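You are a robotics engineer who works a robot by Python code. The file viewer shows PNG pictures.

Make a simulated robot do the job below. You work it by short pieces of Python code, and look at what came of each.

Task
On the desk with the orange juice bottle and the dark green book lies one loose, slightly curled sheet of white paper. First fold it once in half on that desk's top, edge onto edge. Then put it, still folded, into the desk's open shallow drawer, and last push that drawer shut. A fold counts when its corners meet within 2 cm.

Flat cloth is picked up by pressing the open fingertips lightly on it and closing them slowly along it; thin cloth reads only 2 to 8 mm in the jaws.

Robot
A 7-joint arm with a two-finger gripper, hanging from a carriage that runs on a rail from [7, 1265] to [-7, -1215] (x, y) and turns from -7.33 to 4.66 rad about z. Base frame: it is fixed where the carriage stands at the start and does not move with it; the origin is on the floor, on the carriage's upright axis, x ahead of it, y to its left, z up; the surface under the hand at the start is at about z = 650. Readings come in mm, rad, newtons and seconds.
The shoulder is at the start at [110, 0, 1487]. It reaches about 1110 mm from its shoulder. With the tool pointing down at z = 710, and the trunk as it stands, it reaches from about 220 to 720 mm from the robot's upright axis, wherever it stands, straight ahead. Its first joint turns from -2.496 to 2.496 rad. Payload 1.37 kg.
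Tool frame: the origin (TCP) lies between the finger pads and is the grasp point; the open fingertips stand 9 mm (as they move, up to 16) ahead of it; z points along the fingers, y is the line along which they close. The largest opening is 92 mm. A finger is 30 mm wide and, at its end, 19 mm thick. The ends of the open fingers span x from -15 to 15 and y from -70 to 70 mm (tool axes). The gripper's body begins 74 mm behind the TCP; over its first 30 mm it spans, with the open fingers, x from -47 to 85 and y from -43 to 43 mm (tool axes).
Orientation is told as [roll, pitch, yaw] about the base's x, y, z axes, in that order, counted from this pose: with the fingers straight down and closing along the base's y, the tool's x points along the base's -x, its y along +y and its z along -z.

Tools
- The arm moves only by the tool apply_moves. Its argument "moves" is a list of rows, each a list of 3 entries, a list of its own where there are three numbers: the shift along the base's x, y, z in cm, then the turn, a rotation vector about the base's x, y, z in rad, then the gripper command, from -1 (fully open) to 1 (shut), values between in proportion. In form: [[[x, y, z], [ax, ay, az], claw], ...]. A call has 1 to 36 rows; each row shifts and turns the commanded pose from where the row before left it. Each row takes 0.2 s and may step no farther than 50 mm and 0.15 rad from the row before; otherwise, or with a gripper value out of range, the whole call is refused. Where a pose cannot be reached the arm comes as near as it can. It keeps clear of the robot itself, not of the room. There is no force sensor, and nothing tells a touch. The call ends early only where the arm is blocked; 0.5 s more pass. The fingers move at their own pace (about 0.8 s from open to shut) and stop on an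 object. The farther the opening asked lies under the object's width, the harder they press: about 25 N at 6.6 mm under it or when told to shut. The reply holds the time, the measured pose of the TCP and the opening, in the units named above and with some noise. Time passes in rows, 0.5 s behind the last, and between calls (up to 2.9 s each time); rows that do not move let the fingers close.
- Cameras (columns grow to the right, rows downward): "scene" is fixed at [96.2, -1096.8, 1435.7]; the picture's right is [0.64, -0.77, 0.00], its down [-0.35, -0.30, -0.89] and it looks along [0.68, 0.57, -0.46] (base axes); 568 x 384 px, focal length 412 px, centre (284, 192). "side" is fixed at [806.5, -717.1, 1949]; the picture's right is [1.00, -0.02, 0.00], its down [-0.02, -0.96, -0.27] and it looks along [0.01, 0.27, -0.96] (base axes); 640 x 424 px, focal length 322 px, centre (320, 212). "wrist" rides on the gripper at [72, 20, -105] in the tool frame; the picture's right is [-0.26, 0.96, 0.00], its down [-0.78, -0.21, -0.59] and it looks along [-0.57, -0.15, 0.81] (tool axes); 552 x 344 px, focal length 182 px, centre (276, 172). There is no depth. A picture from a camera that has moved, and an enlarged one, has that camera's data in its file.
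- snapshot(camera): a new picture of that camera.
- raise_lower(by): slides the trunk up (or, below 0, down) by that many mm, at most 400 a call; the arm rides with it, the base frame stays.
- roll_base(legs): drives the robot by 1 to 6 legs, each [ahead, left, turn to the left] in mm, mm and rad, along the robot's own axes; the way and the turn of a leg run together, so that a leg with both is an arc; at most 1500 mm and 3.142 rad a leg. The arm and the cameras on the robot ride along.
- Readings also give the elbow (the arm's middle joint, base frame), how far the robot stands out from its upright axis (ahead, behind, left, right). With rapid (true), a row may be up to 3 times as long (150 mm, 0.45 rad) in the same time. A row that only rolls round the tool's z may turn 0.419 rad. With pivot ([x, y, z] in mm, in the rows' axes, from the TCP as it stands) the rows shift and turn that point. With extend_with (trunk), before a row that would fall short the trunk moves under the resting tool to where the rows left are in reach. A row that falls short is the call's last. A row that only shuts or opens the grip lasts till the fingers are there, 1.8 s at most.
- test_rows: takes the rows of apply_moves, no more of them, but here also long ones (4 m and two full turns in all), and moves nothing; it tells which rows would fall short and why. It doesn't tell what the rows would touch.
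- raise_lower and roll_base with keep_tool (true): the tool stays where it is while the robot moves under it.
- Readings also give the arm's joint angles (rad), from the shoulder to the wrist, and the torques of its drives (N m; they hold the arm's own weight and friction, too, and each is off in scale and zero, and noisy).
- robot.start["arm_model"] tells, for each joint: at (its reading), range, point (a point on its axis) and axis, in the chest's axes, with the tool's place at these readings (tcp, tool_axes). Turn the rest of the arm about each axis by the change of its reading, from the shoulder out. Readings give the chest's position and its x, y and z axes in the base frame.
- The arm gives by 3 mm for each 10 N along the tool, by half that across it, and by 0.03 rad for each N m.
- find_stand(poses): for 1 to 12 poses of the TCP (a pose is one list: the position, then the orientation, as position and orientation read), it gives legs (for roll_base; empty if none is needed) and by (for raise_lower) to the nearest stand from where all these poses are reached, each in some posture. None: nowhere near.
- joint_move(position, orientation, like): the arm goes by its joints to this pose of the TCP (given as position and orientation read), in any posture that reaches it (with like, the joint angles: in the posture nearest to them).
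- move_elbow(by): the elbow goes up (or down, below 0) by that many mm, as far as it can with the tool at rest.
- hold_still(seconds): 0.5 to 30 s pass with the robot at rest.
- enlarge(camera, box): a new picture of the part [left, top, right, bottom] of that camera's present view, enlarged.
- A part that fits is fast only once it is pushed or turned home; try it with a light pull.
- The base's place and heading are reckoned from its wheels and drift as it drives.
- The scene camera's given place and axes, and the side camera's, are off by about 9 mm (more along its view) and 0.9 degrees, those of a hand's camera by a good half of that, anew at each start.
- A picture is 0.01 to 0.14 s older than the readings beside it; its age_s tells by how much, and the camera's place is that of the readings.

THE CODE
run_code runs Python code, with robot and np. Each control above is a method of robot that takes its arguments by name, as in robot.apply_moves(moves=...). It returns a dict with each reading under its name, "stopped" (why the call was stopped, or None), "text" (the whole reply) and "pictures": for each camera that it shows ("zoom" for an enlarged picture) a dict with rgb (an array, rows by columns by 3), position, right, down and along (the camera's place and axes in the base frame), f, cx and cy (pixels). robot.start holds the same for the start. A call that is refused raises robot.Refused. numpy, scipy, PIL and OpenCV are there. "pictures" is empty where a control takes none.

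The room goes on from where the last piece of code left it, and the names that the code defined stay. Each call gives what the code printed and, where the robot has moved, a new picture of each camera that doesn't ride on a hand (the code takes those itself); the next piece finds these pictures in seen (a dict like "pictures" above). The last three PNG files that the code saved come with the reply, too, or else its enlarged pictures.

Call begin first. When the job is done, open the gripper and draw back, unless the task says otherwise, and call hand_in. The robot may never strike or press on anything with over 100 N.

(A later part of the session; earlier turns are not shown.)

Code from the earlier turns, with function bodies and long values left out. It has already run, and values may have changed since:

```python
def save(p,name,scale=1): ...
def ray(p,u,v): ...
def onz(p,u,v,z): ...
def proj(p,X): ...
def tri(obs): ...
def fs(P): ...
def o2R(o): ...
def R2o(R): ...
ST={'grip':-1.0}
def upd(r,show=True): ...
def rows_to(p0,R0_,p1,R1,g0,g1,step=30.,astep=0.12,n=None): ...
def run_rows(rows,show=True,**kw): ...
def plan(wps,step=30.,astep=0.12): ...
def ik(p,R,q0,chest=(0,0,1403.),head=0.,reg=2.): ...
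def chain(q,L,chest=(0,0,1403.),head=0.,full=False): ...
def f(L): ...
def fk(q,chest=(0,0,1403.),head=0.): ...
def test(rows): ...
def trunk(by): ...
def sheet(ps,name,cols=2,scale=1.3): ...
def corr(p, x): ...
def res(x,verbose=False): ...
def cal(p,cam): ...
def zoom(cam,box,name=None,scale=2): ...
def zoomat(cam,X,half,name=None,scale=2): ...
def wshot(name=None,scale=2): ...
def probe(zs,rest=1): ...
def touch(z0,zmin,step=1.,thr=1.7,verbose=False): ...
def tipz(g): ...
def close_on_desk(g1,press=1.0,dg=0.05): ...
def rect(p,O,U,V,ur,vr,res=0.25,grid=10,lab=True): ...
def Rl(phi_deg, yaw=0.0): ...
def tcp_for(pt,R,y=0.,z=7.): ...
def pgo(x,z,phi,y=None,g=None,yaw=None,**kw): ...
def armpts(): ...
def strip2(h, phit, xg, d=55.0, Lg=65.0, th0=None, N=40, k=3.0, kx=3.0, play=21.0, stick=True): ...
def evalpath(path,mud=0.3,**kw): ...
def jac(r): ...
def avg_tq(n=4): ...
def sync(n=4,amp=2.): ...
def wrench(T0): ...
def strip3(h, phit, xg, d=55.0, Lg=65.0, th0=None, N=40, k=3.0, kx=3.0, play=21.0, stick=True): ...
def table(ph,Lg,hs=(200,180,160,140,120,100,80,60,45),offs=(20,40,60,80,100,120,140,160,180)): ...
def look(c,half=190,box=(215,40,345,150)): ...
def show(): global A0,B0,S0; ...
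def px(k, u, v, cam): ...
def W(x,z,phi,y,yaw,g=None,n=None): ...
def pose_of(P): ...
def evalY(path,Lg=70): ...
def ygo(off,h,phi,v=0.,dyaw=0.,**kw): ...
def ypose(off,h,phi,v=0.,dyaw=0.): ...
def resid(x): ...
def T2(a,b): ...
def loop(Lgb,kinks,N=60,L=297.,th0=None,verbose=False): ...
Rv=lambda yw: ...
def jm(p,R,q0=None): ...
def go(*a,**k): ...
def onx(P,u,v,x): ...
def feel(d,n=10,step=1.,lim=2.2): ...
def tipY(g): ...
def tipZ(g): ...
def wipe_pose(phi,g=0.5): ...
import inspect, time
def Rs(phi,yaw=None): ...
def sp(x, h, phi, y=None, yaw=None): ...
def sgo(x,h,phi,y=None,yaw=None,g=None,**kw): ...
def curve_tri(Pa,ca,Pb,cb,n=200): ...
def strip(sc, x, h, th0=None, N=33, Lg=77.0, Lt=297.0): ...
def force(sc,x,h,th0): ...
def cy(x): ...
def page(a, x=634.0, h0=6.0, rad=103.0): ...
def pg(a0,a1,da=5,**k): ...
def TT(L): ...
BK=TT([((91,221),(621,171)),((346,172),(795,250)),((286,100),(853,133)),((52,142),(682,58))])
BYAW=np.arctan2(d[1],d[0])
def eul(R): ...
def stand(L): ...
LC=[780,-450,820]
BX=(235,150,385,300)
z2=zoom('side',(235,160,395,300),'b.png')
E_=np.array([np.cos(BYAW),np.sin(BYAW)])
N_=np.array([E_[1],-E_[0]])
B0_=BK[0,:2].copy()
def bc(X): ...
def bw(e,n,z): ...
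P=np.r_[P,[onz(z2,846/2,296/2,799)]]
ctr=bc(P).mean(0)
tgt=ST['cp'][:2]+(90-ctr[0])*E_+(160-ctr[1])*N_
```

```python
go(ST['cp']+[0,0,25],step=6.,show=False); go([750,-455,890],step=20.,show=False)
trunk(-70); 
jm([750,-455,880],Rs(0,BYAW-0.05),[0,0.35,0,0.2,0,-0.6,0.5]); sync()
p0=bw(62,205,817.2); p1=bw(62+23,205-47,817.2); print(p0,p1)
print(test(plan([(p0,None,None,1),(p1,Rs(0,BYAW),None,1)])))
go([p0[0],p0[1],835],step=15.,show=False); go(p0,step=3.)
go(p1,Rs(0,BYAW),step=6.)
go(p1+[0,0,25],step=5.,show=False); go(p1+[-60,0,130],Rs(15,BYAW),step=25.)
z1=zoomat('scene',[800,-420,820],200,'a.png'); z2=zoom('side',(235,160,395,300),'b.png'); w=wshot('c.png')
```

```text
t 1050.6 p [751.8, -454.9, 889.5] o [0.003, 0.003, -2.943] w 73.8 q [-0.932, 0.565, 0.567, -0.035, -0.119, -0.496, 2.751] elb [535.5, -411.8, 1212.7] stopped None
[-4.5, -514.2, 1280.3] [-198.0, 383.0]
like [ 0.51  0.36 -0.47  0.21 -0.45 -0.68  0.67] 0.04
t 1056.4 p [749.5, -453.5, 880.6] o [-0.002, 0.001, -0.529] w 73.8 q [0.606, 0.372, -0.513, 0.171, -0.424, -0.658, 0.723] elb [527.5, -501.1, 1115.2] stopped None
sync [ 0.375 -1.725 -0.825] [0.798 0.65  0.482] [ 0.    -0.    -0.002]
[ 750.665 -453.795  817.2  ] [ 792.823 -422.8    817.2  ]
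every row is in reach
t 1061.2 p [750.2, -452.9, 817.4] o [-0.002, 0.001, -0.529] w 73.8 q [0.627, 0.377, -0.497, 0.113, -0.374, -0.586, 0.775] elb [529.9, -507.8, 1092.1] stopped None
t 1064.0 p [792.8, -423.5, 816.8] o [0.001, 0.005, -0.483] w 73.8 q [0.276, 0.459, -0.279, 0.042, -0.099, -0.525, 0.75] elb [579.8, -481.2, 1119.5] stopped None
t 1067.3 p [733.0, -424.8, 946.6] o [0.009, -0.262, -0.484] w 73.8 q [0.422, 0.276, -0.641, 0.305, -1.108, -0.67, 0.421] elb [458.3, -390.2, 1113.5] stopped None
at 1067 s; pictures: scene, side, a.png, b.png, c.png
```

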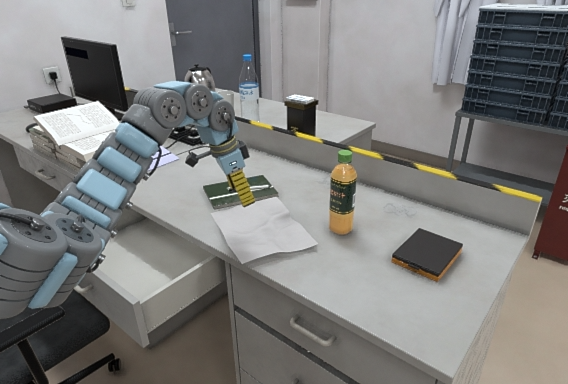

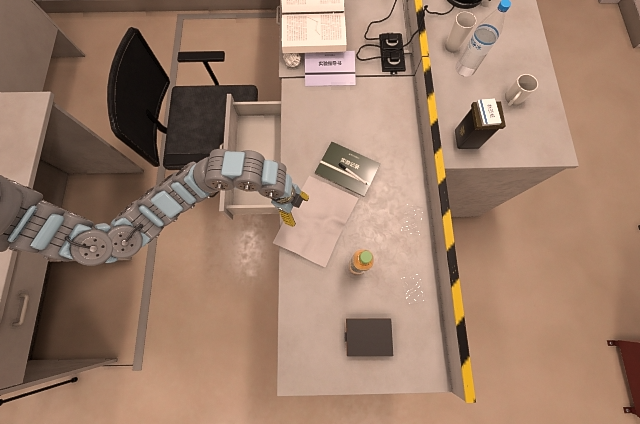

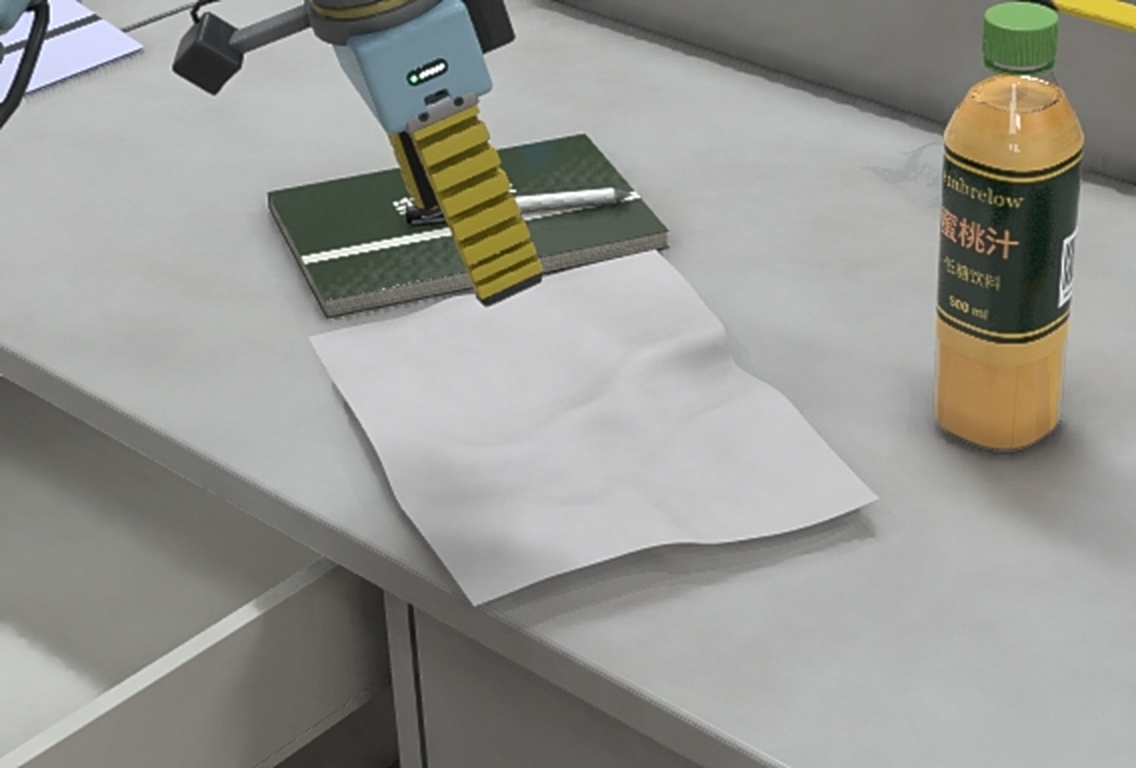

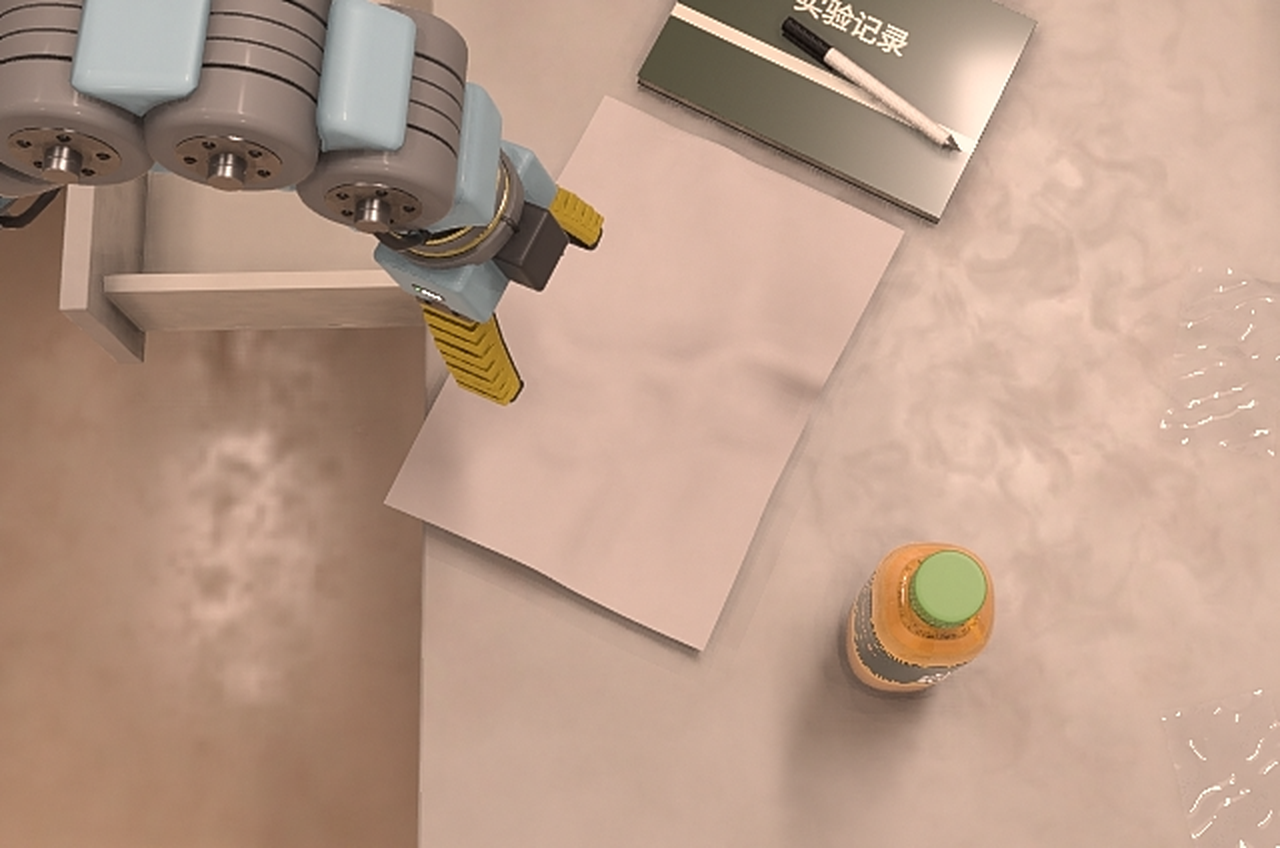

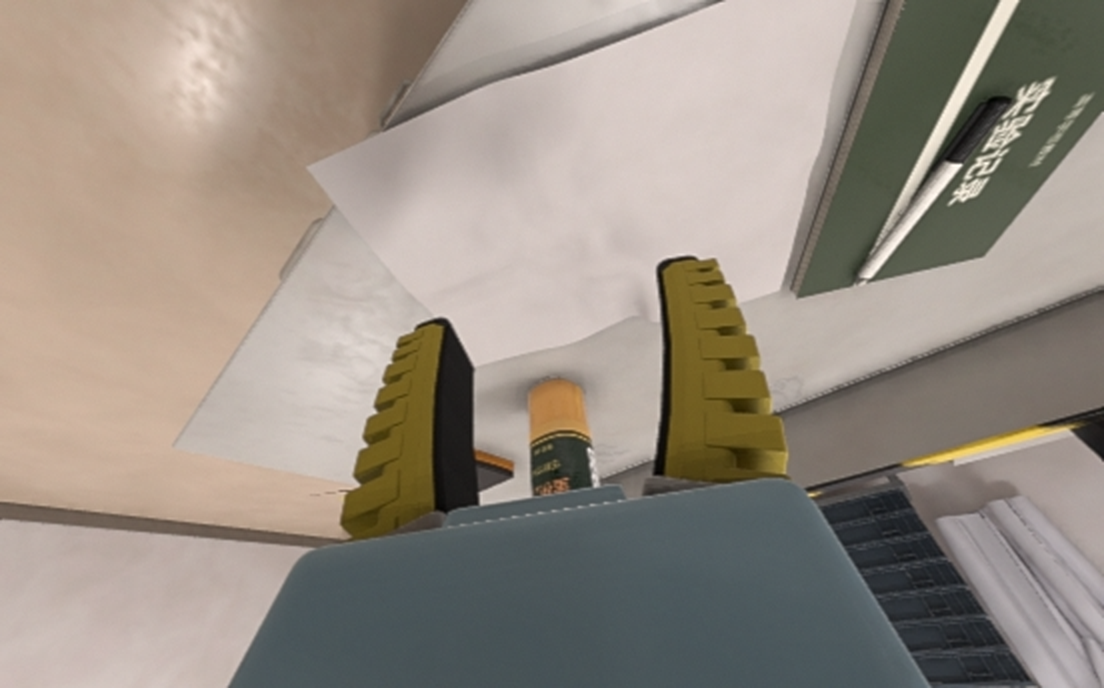

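```python
P=TT([((309,338),(606,96)),((655,251),(904,232)),((879,497),(702,650)),((476,605),(384,502)),((665,543),(535,570))]); print(bc(P))
Rp=Rv(BYAW+np.pi)
trunk(60)
go(bw(90,300,960),Rs(8,BYAW),-1,step=25.,show=False)
jm(bw(90,340,900),Rp,[0,0.3,0,0.3,0,-0.6,-1.1]); sync()
print(test(plan([(bw(90,335,813),None,None,1),(bw(90,160,813),None,None,1)])))
go(bw(90,338,840),Rp,step=15.,show=False); go(bw(90,338,813),step=6.)
LC=[800,-420,850]; BX=(250,160,390,290)
for n in (305,285,260,225):
    go(bw(90,n,813),step=6.); look(LC,200,BX)
show()
```

```text
[[ 771.6 -248.8  797.9    0.2]
 [ 954.2 -348.2  808.6    0.6]
 [ 822.4 -601.   815.     1.2]
 [ 638.  -510.4  818.5    1.4]
 [ 725.2 -550.9  820.3    3.6]]
[[-14.4  13.6  -2.1]
 [193.4  17.1   8.6]
 [193.8 302.2  15. ]
 [-11.6 307.4  18.5]
 [ 84.4 302.9  20.3]]
t 1068.9 p [733.0, -422.9, 945.5] o [0.004, -0.263, -0.483] w 73.8 q [0.398, 0.239, -0.604, 0.302, -1.093, -0.627, 0.424] elb [452.6, -385.6, 1134.6] stopped None
[-3.1, -514.0, 1343.4] [-258.0, 323.0]
like [-0.5   0.27  0.52  0.26  0.73 -0.68 -1.1 ] 0.05
t 1076.2 p [714.7, -588.2, 898.8] o [0.02, -0.001, 1.08] w 91.5 q [0.972, 0.325, -0.641, 0.185, -0.628, -0.681, -1.145] elb [495.6, -576.6, 1121.9] stopped None
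!! time: 1078.0
position: [715.7, -586.7, 899.1]
orientation: [0.006, 0.0, 1.089]
width: 91.5
joint angles: [0.925, 0.312, -0.628, 0.204, -0.686, -0.686, -1.194]
joint torques: [0.19, 14.11, -8.07, 3.35, -0.02, -0.1, -0.07]
elbow: [494.7, -563.5, 1118.4]
out of reach, approached as far as the arm can: row 1 (row 1: joint 3, 6 at its end (1 is at the shoulder); short by 3.0 mm and 0.0 rad)
joints allow a turn about the tool's z of: [4.189, -1.745]
trunk travel left (down, up): [-210.0, 371.0]
robot x, y, heading: [-2.8, -514.0, -0.004]
stands out: [789.0, 140.0, 108.0, 192.0]
chest position: [-3.6, -514.3, 1294.0]
chest axes: [[1.0, -0.0048, 0.0], [0.0048, 1.0, 0.0], [0.0, 0.0, 1.0]]
Traceback (most recent call last):
  File "code182", line 5, in <module>
    jm(bw(90,340,900),Rp,[0,0.3,0,0.3,0,-0.6,-1.1]); sync()
                                                     ~~~~^^
  File "code45", line 6, in sync
    go(p0+[0,0,amp*(1-i%2)],n=1,show=False,check=False); D.append(ST['p']-ST['cp']); RV.append(Rot.from_matrix(ST['R']@ST['cR'].T).as_rotvec())
    ~~^^^^^^^^^^^^^^^^^^^^^^^^^^^^^^^^^^^^^^^^^^^^^^^^^
  File "code110", line 4, in go
    if ST.get('bad'): raise RuntimeError('move refused or stopped')
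                      ^^^^^^^^^^^^^^^^^^^^^^^^^^^^^^^^^^^^^^^^^^^^^
RuntimeError: move refused or stopped
at 1078 s; pictures: scene, side
```

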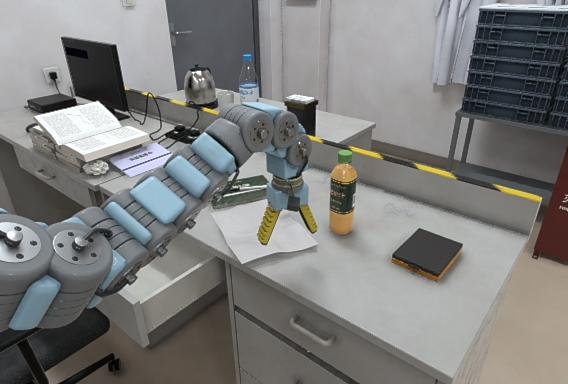

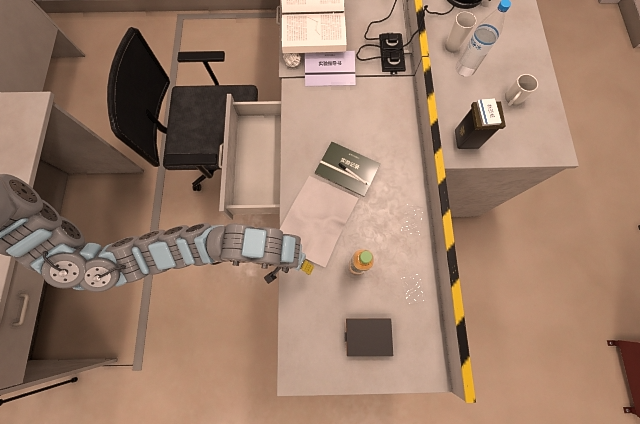

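```python
trunk(90)
go(bw(90,338,860),Rp,step=15.); sync()
print(test(plan([(bw(90,335,813),None,None,1),(bw(90,160,813),None,None,1)])))
go(bw(90,338,835),Rp,step=15.,show=False); go(bw(90,338,813),step=6.)
LC=[800,-420,850]; BX=(250,160,390,290)
for n in (308,292,272,245):
    go(bw(90,n,813),step=6.); look(LC,200,BX)
show()
```

```text
t 1080.0 p [715.7, -587.1, 898.9] o [0.004, -0.002, 1.089] w 91.5 q [0.906, 0.279, -0.574, 0.176, -0.682, -0.616, -1.192] elb [486.6, -563.4, 1155.4] stopped None
[-3.5, -514.4, 1381.6] [-300.0, 281.0]
t 1081.1 p [714.4, -585.3, 860.1] o [-0.004, 0.001, 1.088] w 91.5 q [0.834, 0.262, -0.524, 0.185, -0.681, -0.595, -1.215] elb [488.8, -555.6, 1126.2] stopped None
sync [-0.732 -0.493 -0.025] [1.171 0.311 0.618] [-0.003 -0.003 -0.001]
would fall short: row 2 (row 2: the arm can't take that pose from this posture; short by 29.0 mm and 0.0 rad; the last pose is in reach with the trunk moved by -50.0 mm; with extend_with the robot looks for a place from which the rows are in reach)
t 1085.3 p [715.1, -584.9, 812.4] o [-0.003, 0.003, 1.086] w 91.5 q [0.806, 0.272, -0.468, 0.147, -0.586, -0.546, -1.162] elb [488.6, -565.5, 1102.9] stopped None
t 1086.8 p [728.8, -558.2, 811.2] o [-0.005, 0.001, 1.09] w 91.5 q [0.733, 0.302, -0.442, 0.122, -0.499, -0.531, -1.075] elb [505.1, -561.0, 1117.6] stopped None
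t 1088.1 p [735.6, -544.1, 812.5] o [-0.003, 0.005, 1.087] w 91.5 q [0.679, 0.321, -0.417, 0.106, -0.442, -0.52, -1.03] elb [516.0, -553.2, 1120.7] stopped None
t 1090.1 p [745.5, -526.3, 813.2] o [-0.003, 0.003, 1.087] w 91.5 q [0.606, 0.344, -0.386, 0.087, -0.37, -0.506, -0.984] elb [527.2, -548.7, 1131.1] stopped None
t 1091.6 p [758.1, -502.2, 814.2] o [-0.003, 0.003, 1.087] w 91.5 q [0.48, 0.375, -0.326, 0.059, -0.271, -0.483, -0.934] elb [544.5, -534.9, 1141.1] stopped None
at 1092 s; pictures: scene, side, a.png, b.png, c.png
```

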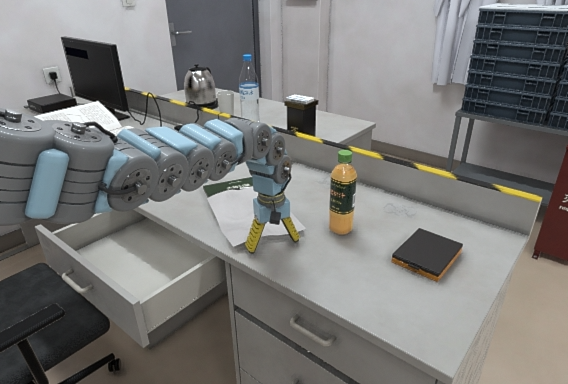

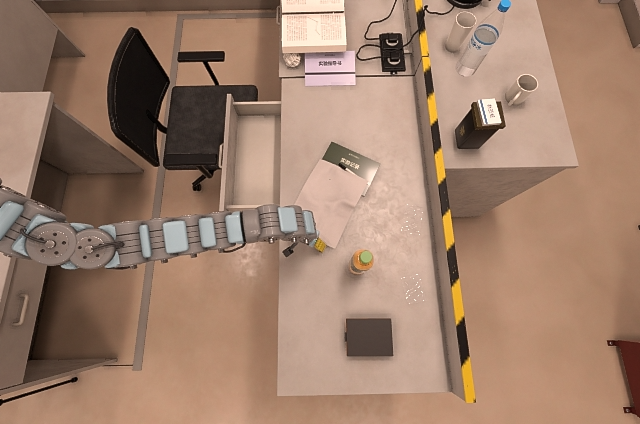

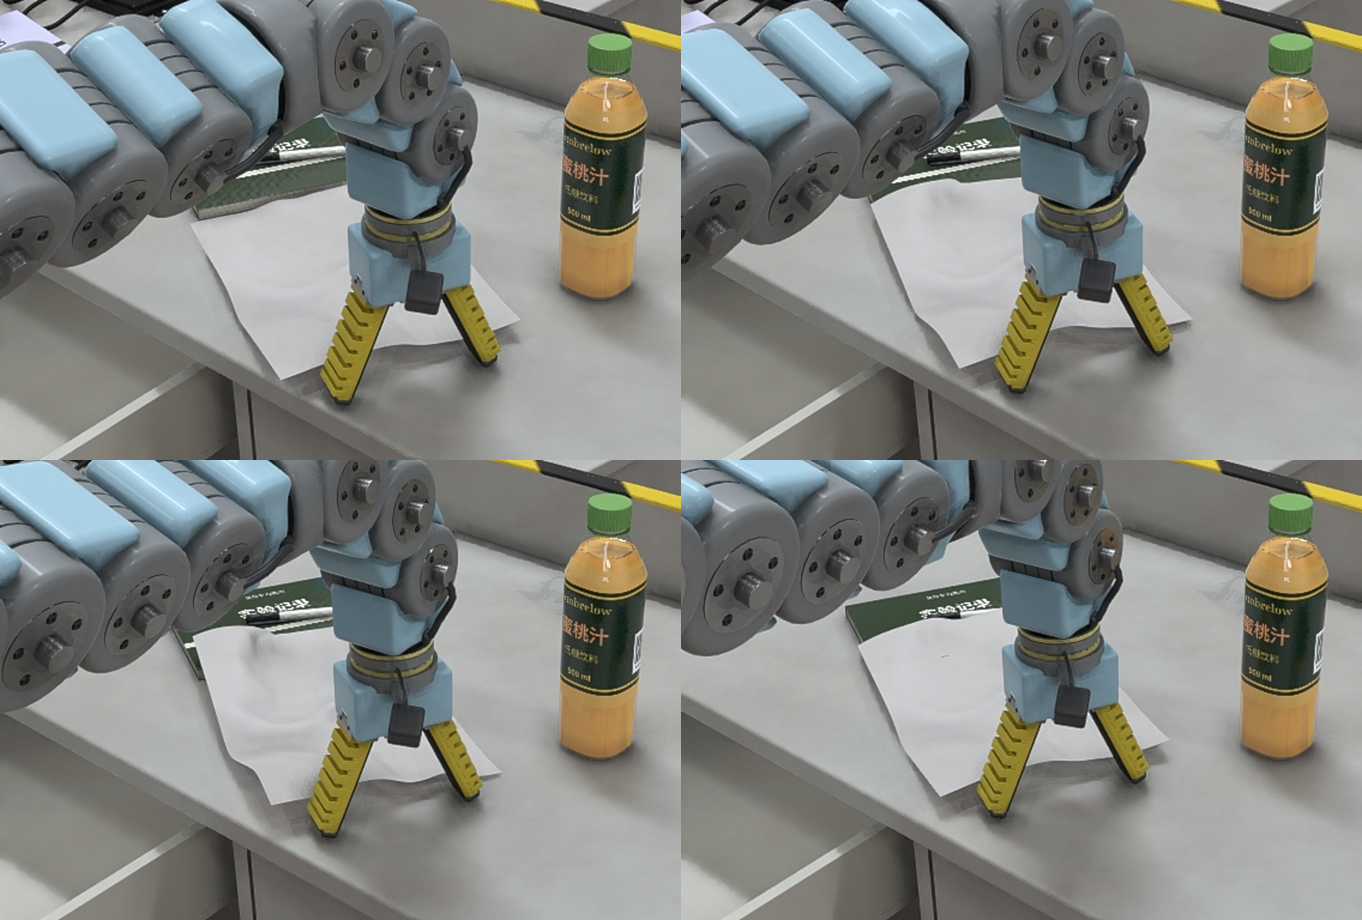

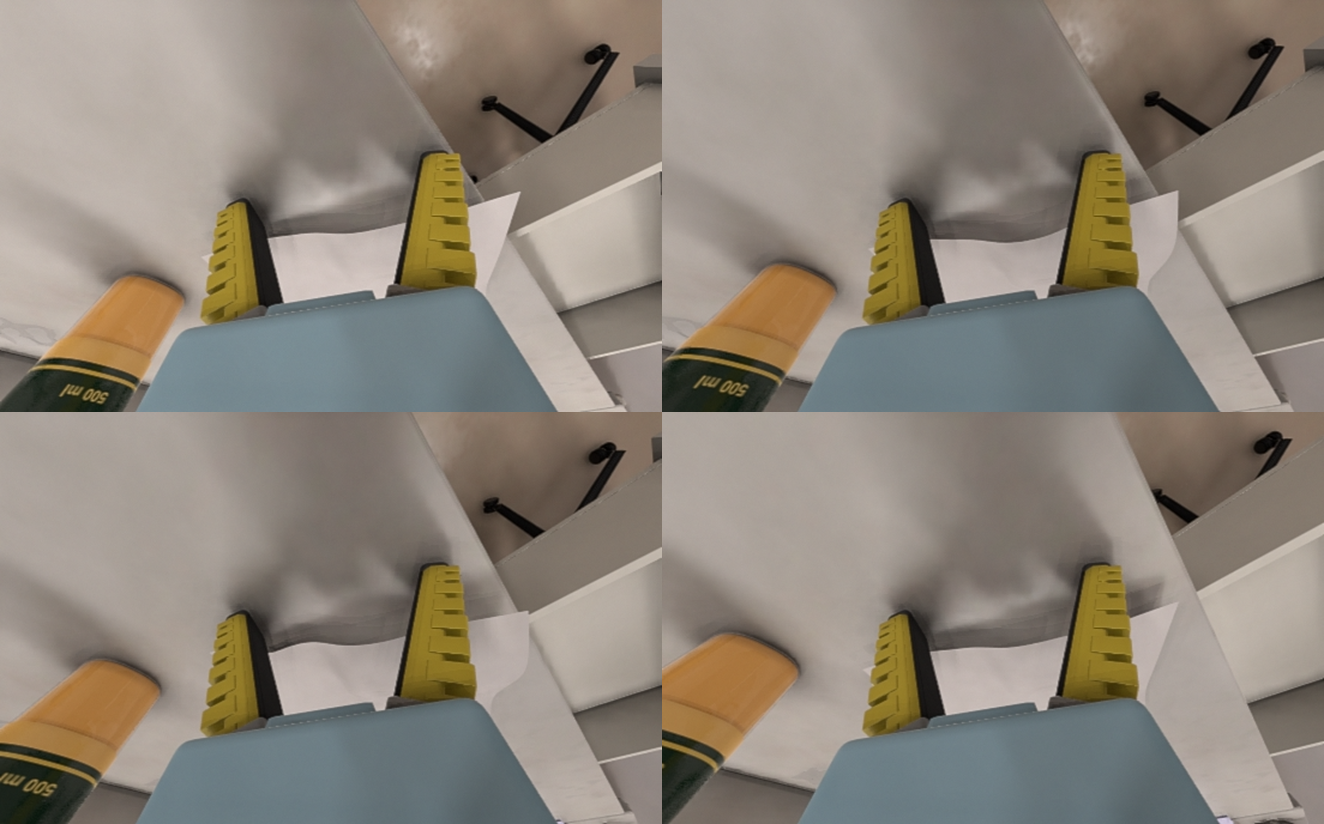

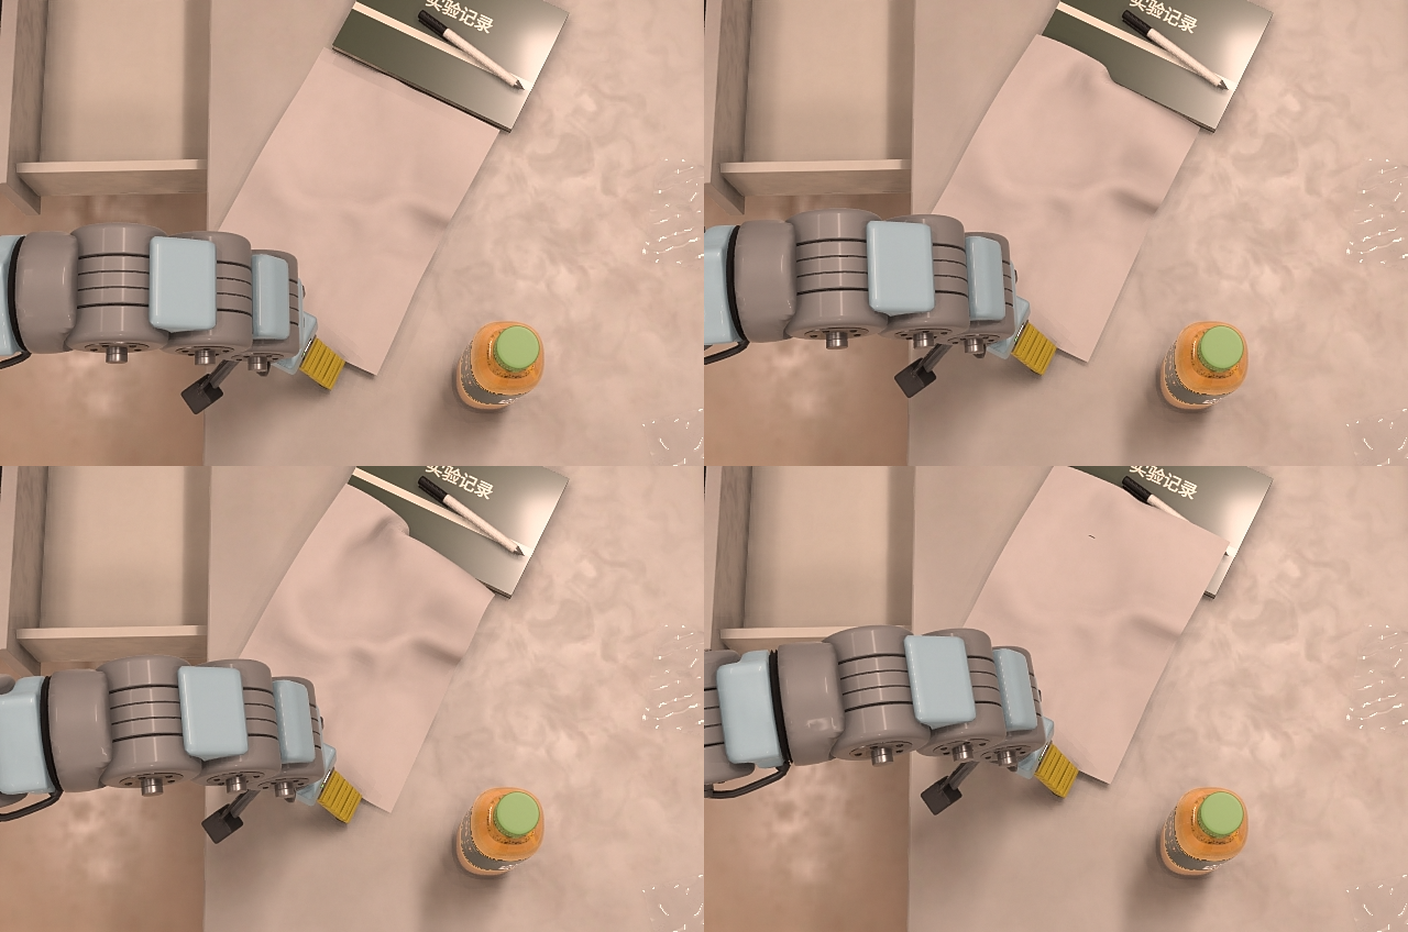

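```python
go(bw(90,265,815),step=8.,show=False); go(bw(90,275,870),step=15.,show=False)
jm(bw(40,230,930),Rs(12,BYAW),[0,0.25,0,0.3,0,-0.6,0.5])
z1=zoomat('scene',[830,-350,820],180,'a.png'); z2=zoom('side',(270,130,410,270),'b.png'); w=wshot('c.png')
```

```text
like [ 0.1   0.23 -0.3   0.39 -0.69 -0.68  0.34] 0.04
t 1096.8 p [720.0, -465.3, 929.8] o [-0.001, -0.21, -0.484] w 91.5 q [0.253, 0.229, -0.449, 0.363, -0.909, -0.66, 0.298] elb [460.9, -401.8, 1114.5] stopped None
at 1097 s; pictures: scene, side, a.png, b.png, c.png
```

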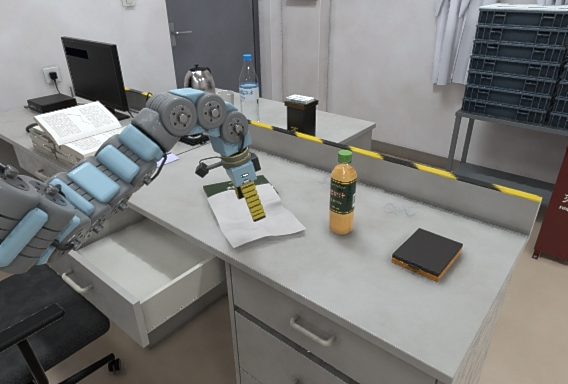

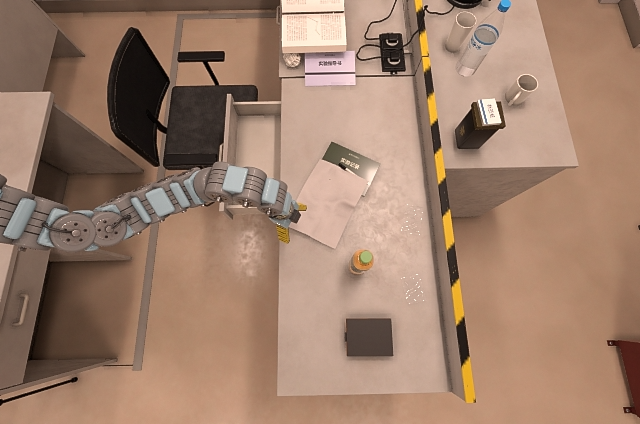

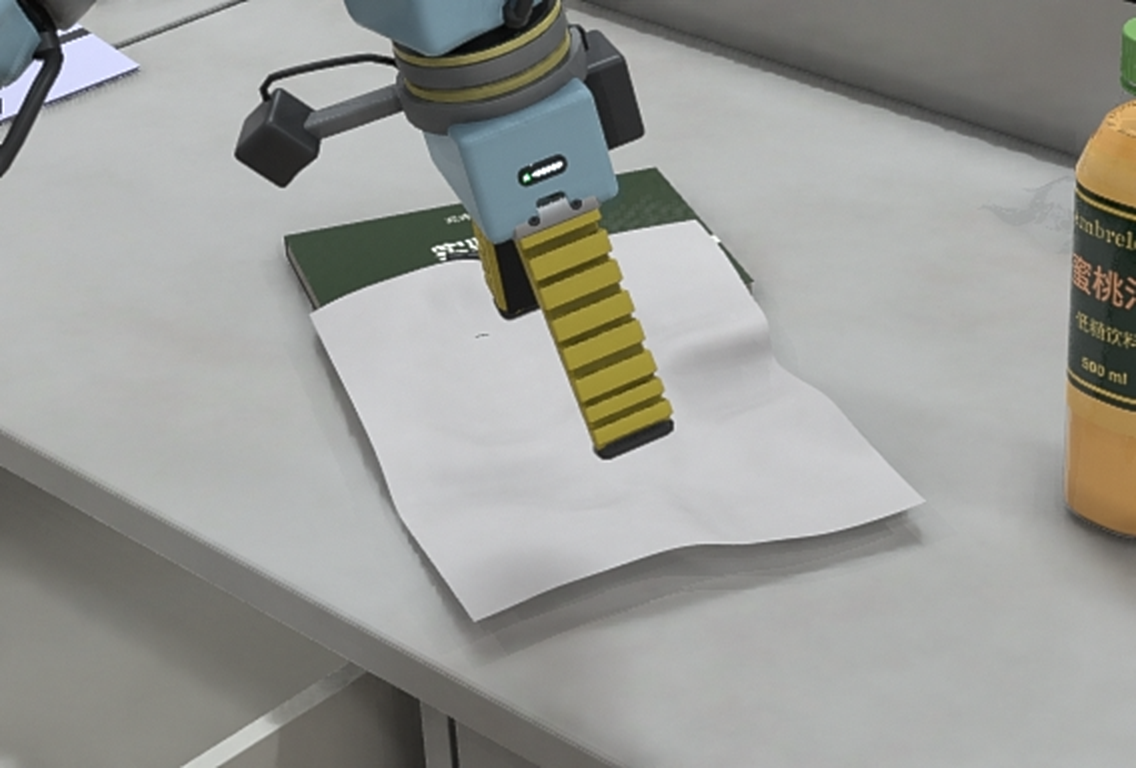

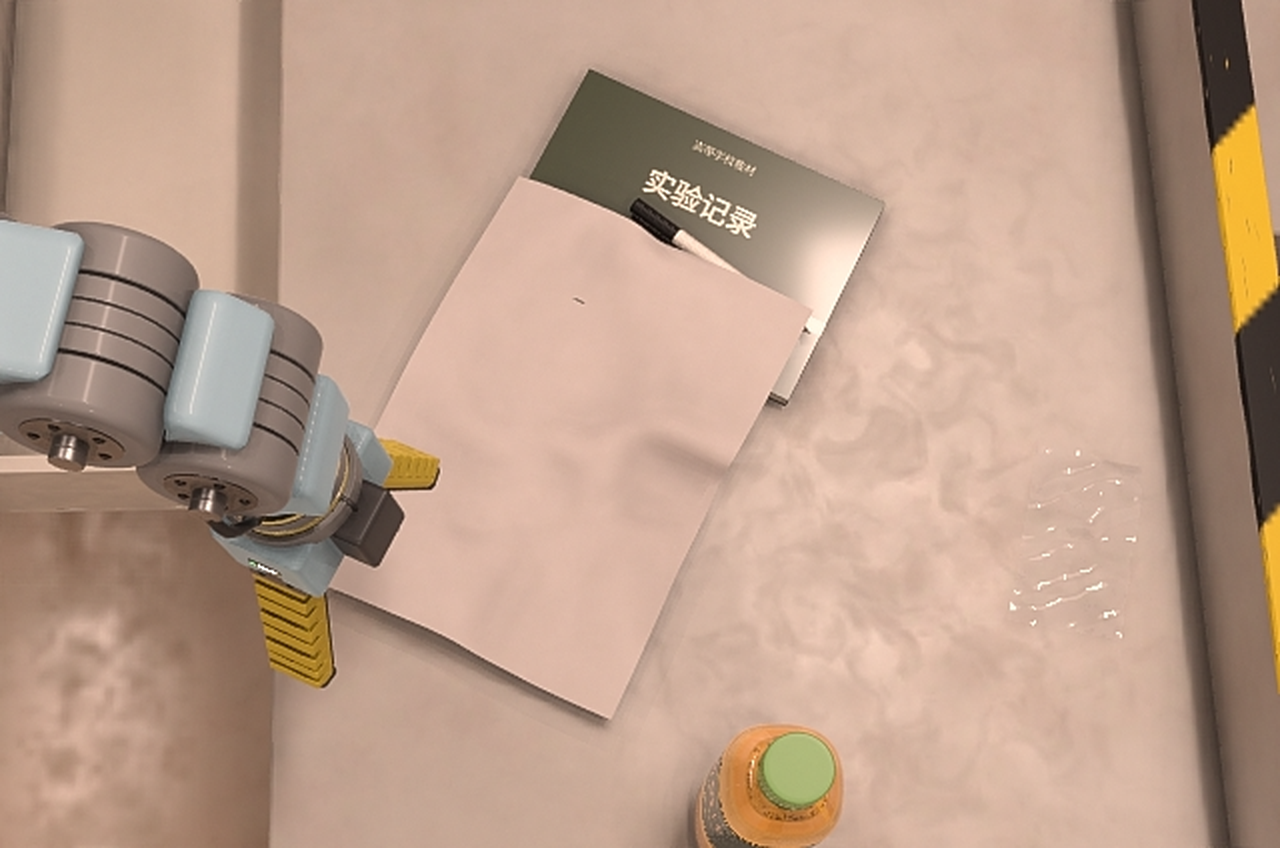

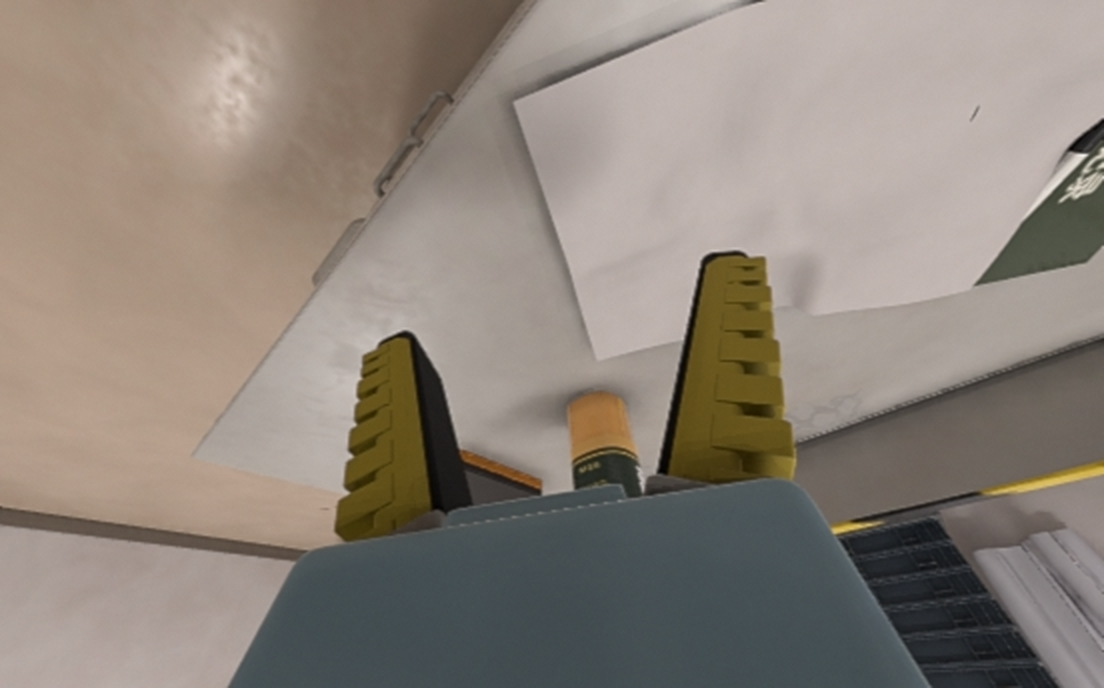

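```python
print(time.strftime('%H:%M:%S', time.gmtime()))
R0=Rs(0,BYAW)
go(bw(60,160,870),R0,-0.6,step=20.); sync()
go(bw(60,160,838),step=15.,show=False); go(bw(60,160,817.0),step=3.)
go(bw(50,290,817.0),step=8.)
go(bw(50,290,845),step=6.,show=False)
go([700,-500,930],Rs(10,BYAW),step=25.)
z1=zoomat('scene',[770,-460,820],190,'a.png'); z2=zoom('side',(235,160,395,300),'b.png')
```

```text
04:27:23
t 1098.2 p [769.7, -414.6, 870.4] o [-0.005, 0.001, -0.477] w 74.6 q [0.328, 0.398, -0.326, 0.089, -0.229, -0.541, 0.75] elb [554.6, -471.6, 1166.2] stopped None
sync [ 0.184 -0.085 -0.15 ] [0.377 0.455 0.502] [-0.     0.001 -0.476]
t 1104.0 p [768.7, -412.9, 818.1] o [0.002, -0.002, -0.477] w 71.7 q [0.195, 0.41, -0.229, 0.031, -0.148, -0.463, 0.738] elb [562.9, -469.6, 1154.5] stopped None
t 1108.0 p [699.5, -522.5, 817.2] o [0.004, 0.0, -0.479] w 73.7 q [1.004, 0.363, -0.606, -0.01, -0.454, -0.456, 0.738] elb [495.8, -580.0, 1160.6] stopped None
TEST: would fall short: row 2, 3, 4 (row 2: joint 2, 3 at its end (1 is at the shoulder); short by 3.0 mm and 0.0 rad; another posture of the arm reaches the last pose; with extend_with the robot looks for a place from which the rows are in reach)
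Traceback (most recent call last):
  File "code185", line 7, in <module>
    go([700,-500,930],Rs(10,BYAW),step=25.)
    ~~^^^^^^^^^^^^^^^^^^^^^^^^^^^^^^^^^^^^^
  File "code110", line 4, in go
    if ST.get('bad'): raise RuntimeError('move refused or stopped')
                      ^^^^^^^^^^^^^^^^^^^^^^^^^^^^^^^^^^^^^^^^^^^^^
RuntimeError: move refused or stopped
at 1110 s; pictures: scene, side
```

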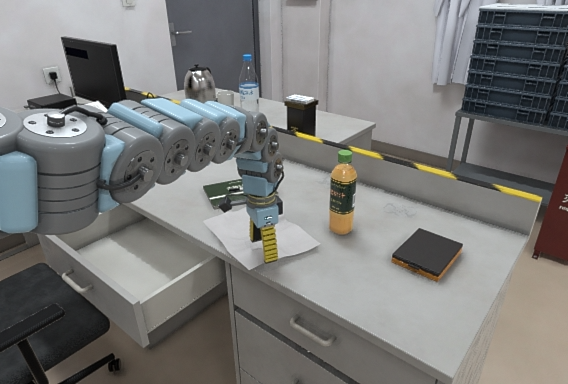

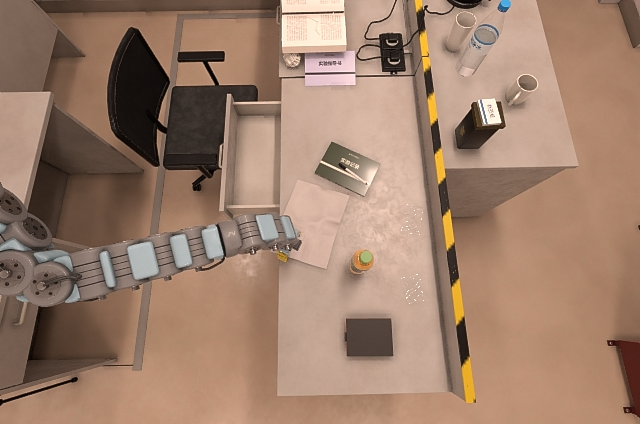

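```python
R0=np.diag([-1.,1.,-1.])
upd(ST['r']); ST['cp']=ST['p'].copy(); ST['cR']=ST['R'].copy(); print(ST['R'].round(2))
jm([700,-500,930],Rs(10,BYAW),[0,0.25,0,0.3,0,-0.6,0.5])
z1=zoomat('scene',[770,-460,820],190,'a.png'); z2=zoom('side',(235,160,395,300),'b.png')
```

```text
t 1109.8 p [699.3, -522.8, 843.7] o [0.007, 0.005, -0.476] w 73.7 q [0.993, 0.429, -0.62, -0.052, -0.276, -0.424, 0.787] elb [505.9, -586.4, 1198.7] stopped None
[[-0.89  0.46 -0.  ]
 [ 0.46  0.89  0.01]
 [ 0.    0.01 -1.  ]]
like [ 0.21  0.21 -0.36  0.4  -0.79 -0.68  0.22] 0.04
t 1113.9 p [701.0, -499.4, 929.9] o [0.001, -0.174, -0.484] w 73.7 q [0.351, 0.199, -0.489, 0.368, -0.967, -0.646, 0.204] elb [448.5, -419.3, 1126.8] stopped None
at 1114 s; pictures: scene, side, a.png, b.png
```

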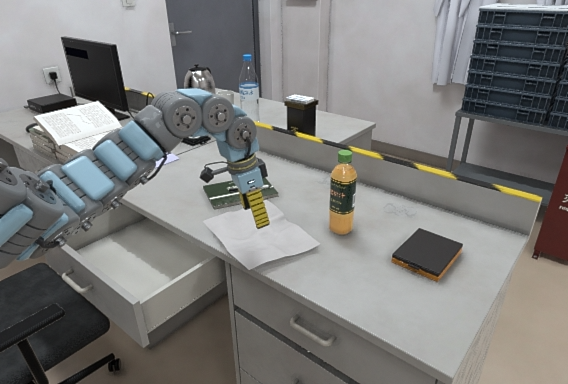

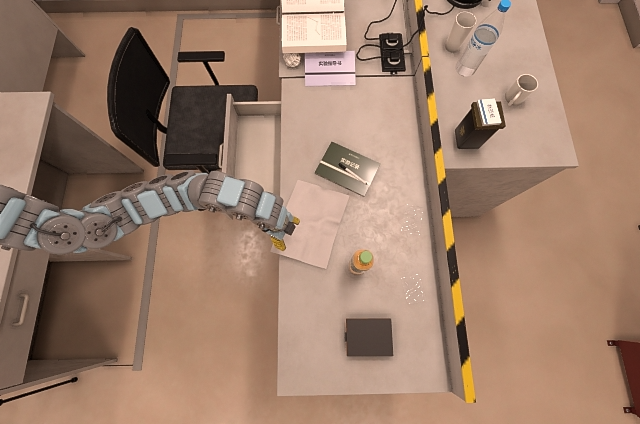

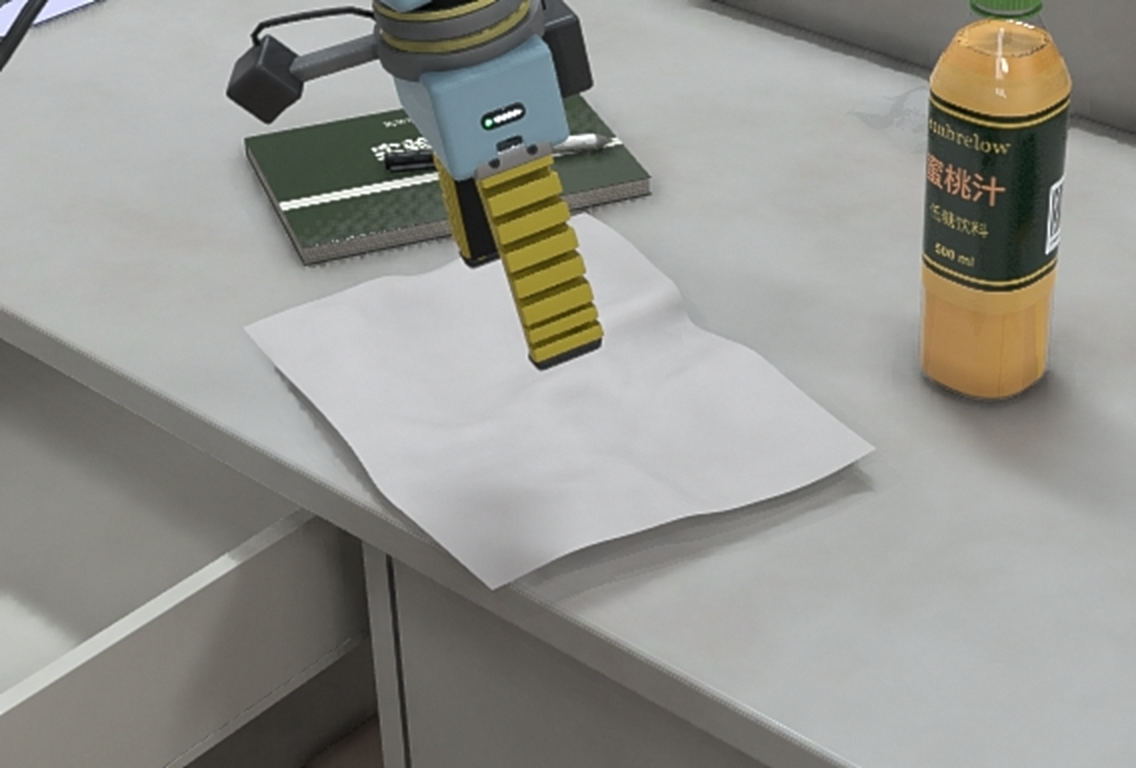

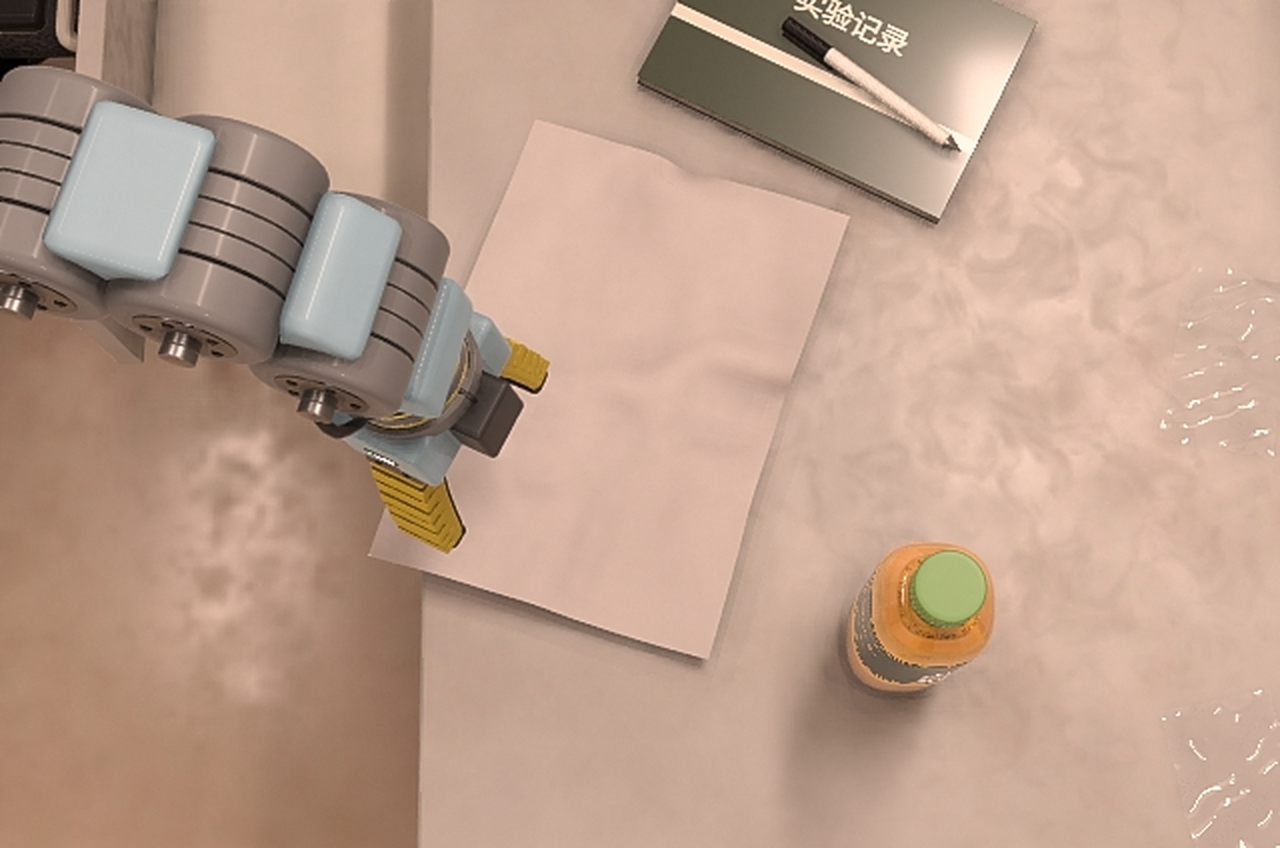

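```python
P=TT([((244,328),(535,120)),((586,213),(850,217)),((876,449),(708,659)),((495,589),(369,555))]); c=P.mean(0); d=P[0]+P[1]-P[2]-P[3]; ya=np.arctan2(d[1],d[0]); print(c,ya)
y0=1.0
go([760,-440,885],Rs(4,BYAW),step=25.,show=False)
jm([c[0],c[1],865],Rv(y0),[0,0.4,0,0.15,0,-0.55,0.6]); sync()
print(test(plan([([c[0],c[1],816.5],None,None,1),([768,-447,816.5],Rv(y0-ya),None,1),([742,-500,816.5],None,None,1)])))
go([c[0],c[1],835],step=15.,show=False); go([c[0],c[1],816.5],step=3.,show=False)
go([768,-447,816.5],step=6.,show=False)
LC=[760,-460,820]; BX=(235,160,395,300)
go([768,-447,816.5],Rv(y0-ya/2),astep=0.06); look(LC,200,BX)
go([768,-447,816.5],Rv(y0-ya),astep=0.06); look(LC,200,BX)
show()
```

```text
[[ 726.7 -264.5  798.5    0.6]
 [ 921.4 -337.7  809.     0.4]
 [ 825.6 -605.9  814.     0.8]
 [ 630.1 -541.9  820.8    1.6]]
[ 775.95  -437.5    810.575] 1.2317721790061826
like [-0.06  0.36 -0.04  0.16 -0.04 -0.58  0.69] 0.0
t 1117.8 p [776.1, -436.9, 863.7] o [-0.002, 0.005, -0.574] w 73.7 q [-0.04, 0.358, -0.056, 0.162, -0.054, -0.578, 0.7] elb [551.5, -463.8, 1142.2] stopped None
sync [ 0.95  -0.1    1.875] [0.439 0.308 0.512] [-0. -0. -0.]
every row is in reach
t 1127.5 p [767.8, -447.5, 816.0] o [0.003, -0.007, -1.18] w 73.7 q [-0.089, 0.346, -0.012, 0.141, -0.016, -0.532, 1.286] elb [545.9, -469.8, 1116.5] stopped None
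t 1130.7 p [767.7, -447.7, 816.2] o [-0.003, -0.003, -1.8] w 73.7 q [-0.14, 0.351, 0.023, 0.134, 0.019, -0.531, 1.895] elb [546.3, -469.5, 1120.1] stopped None
at 1131 s; pictures: scene, side, a.png, b.png, c.png
```

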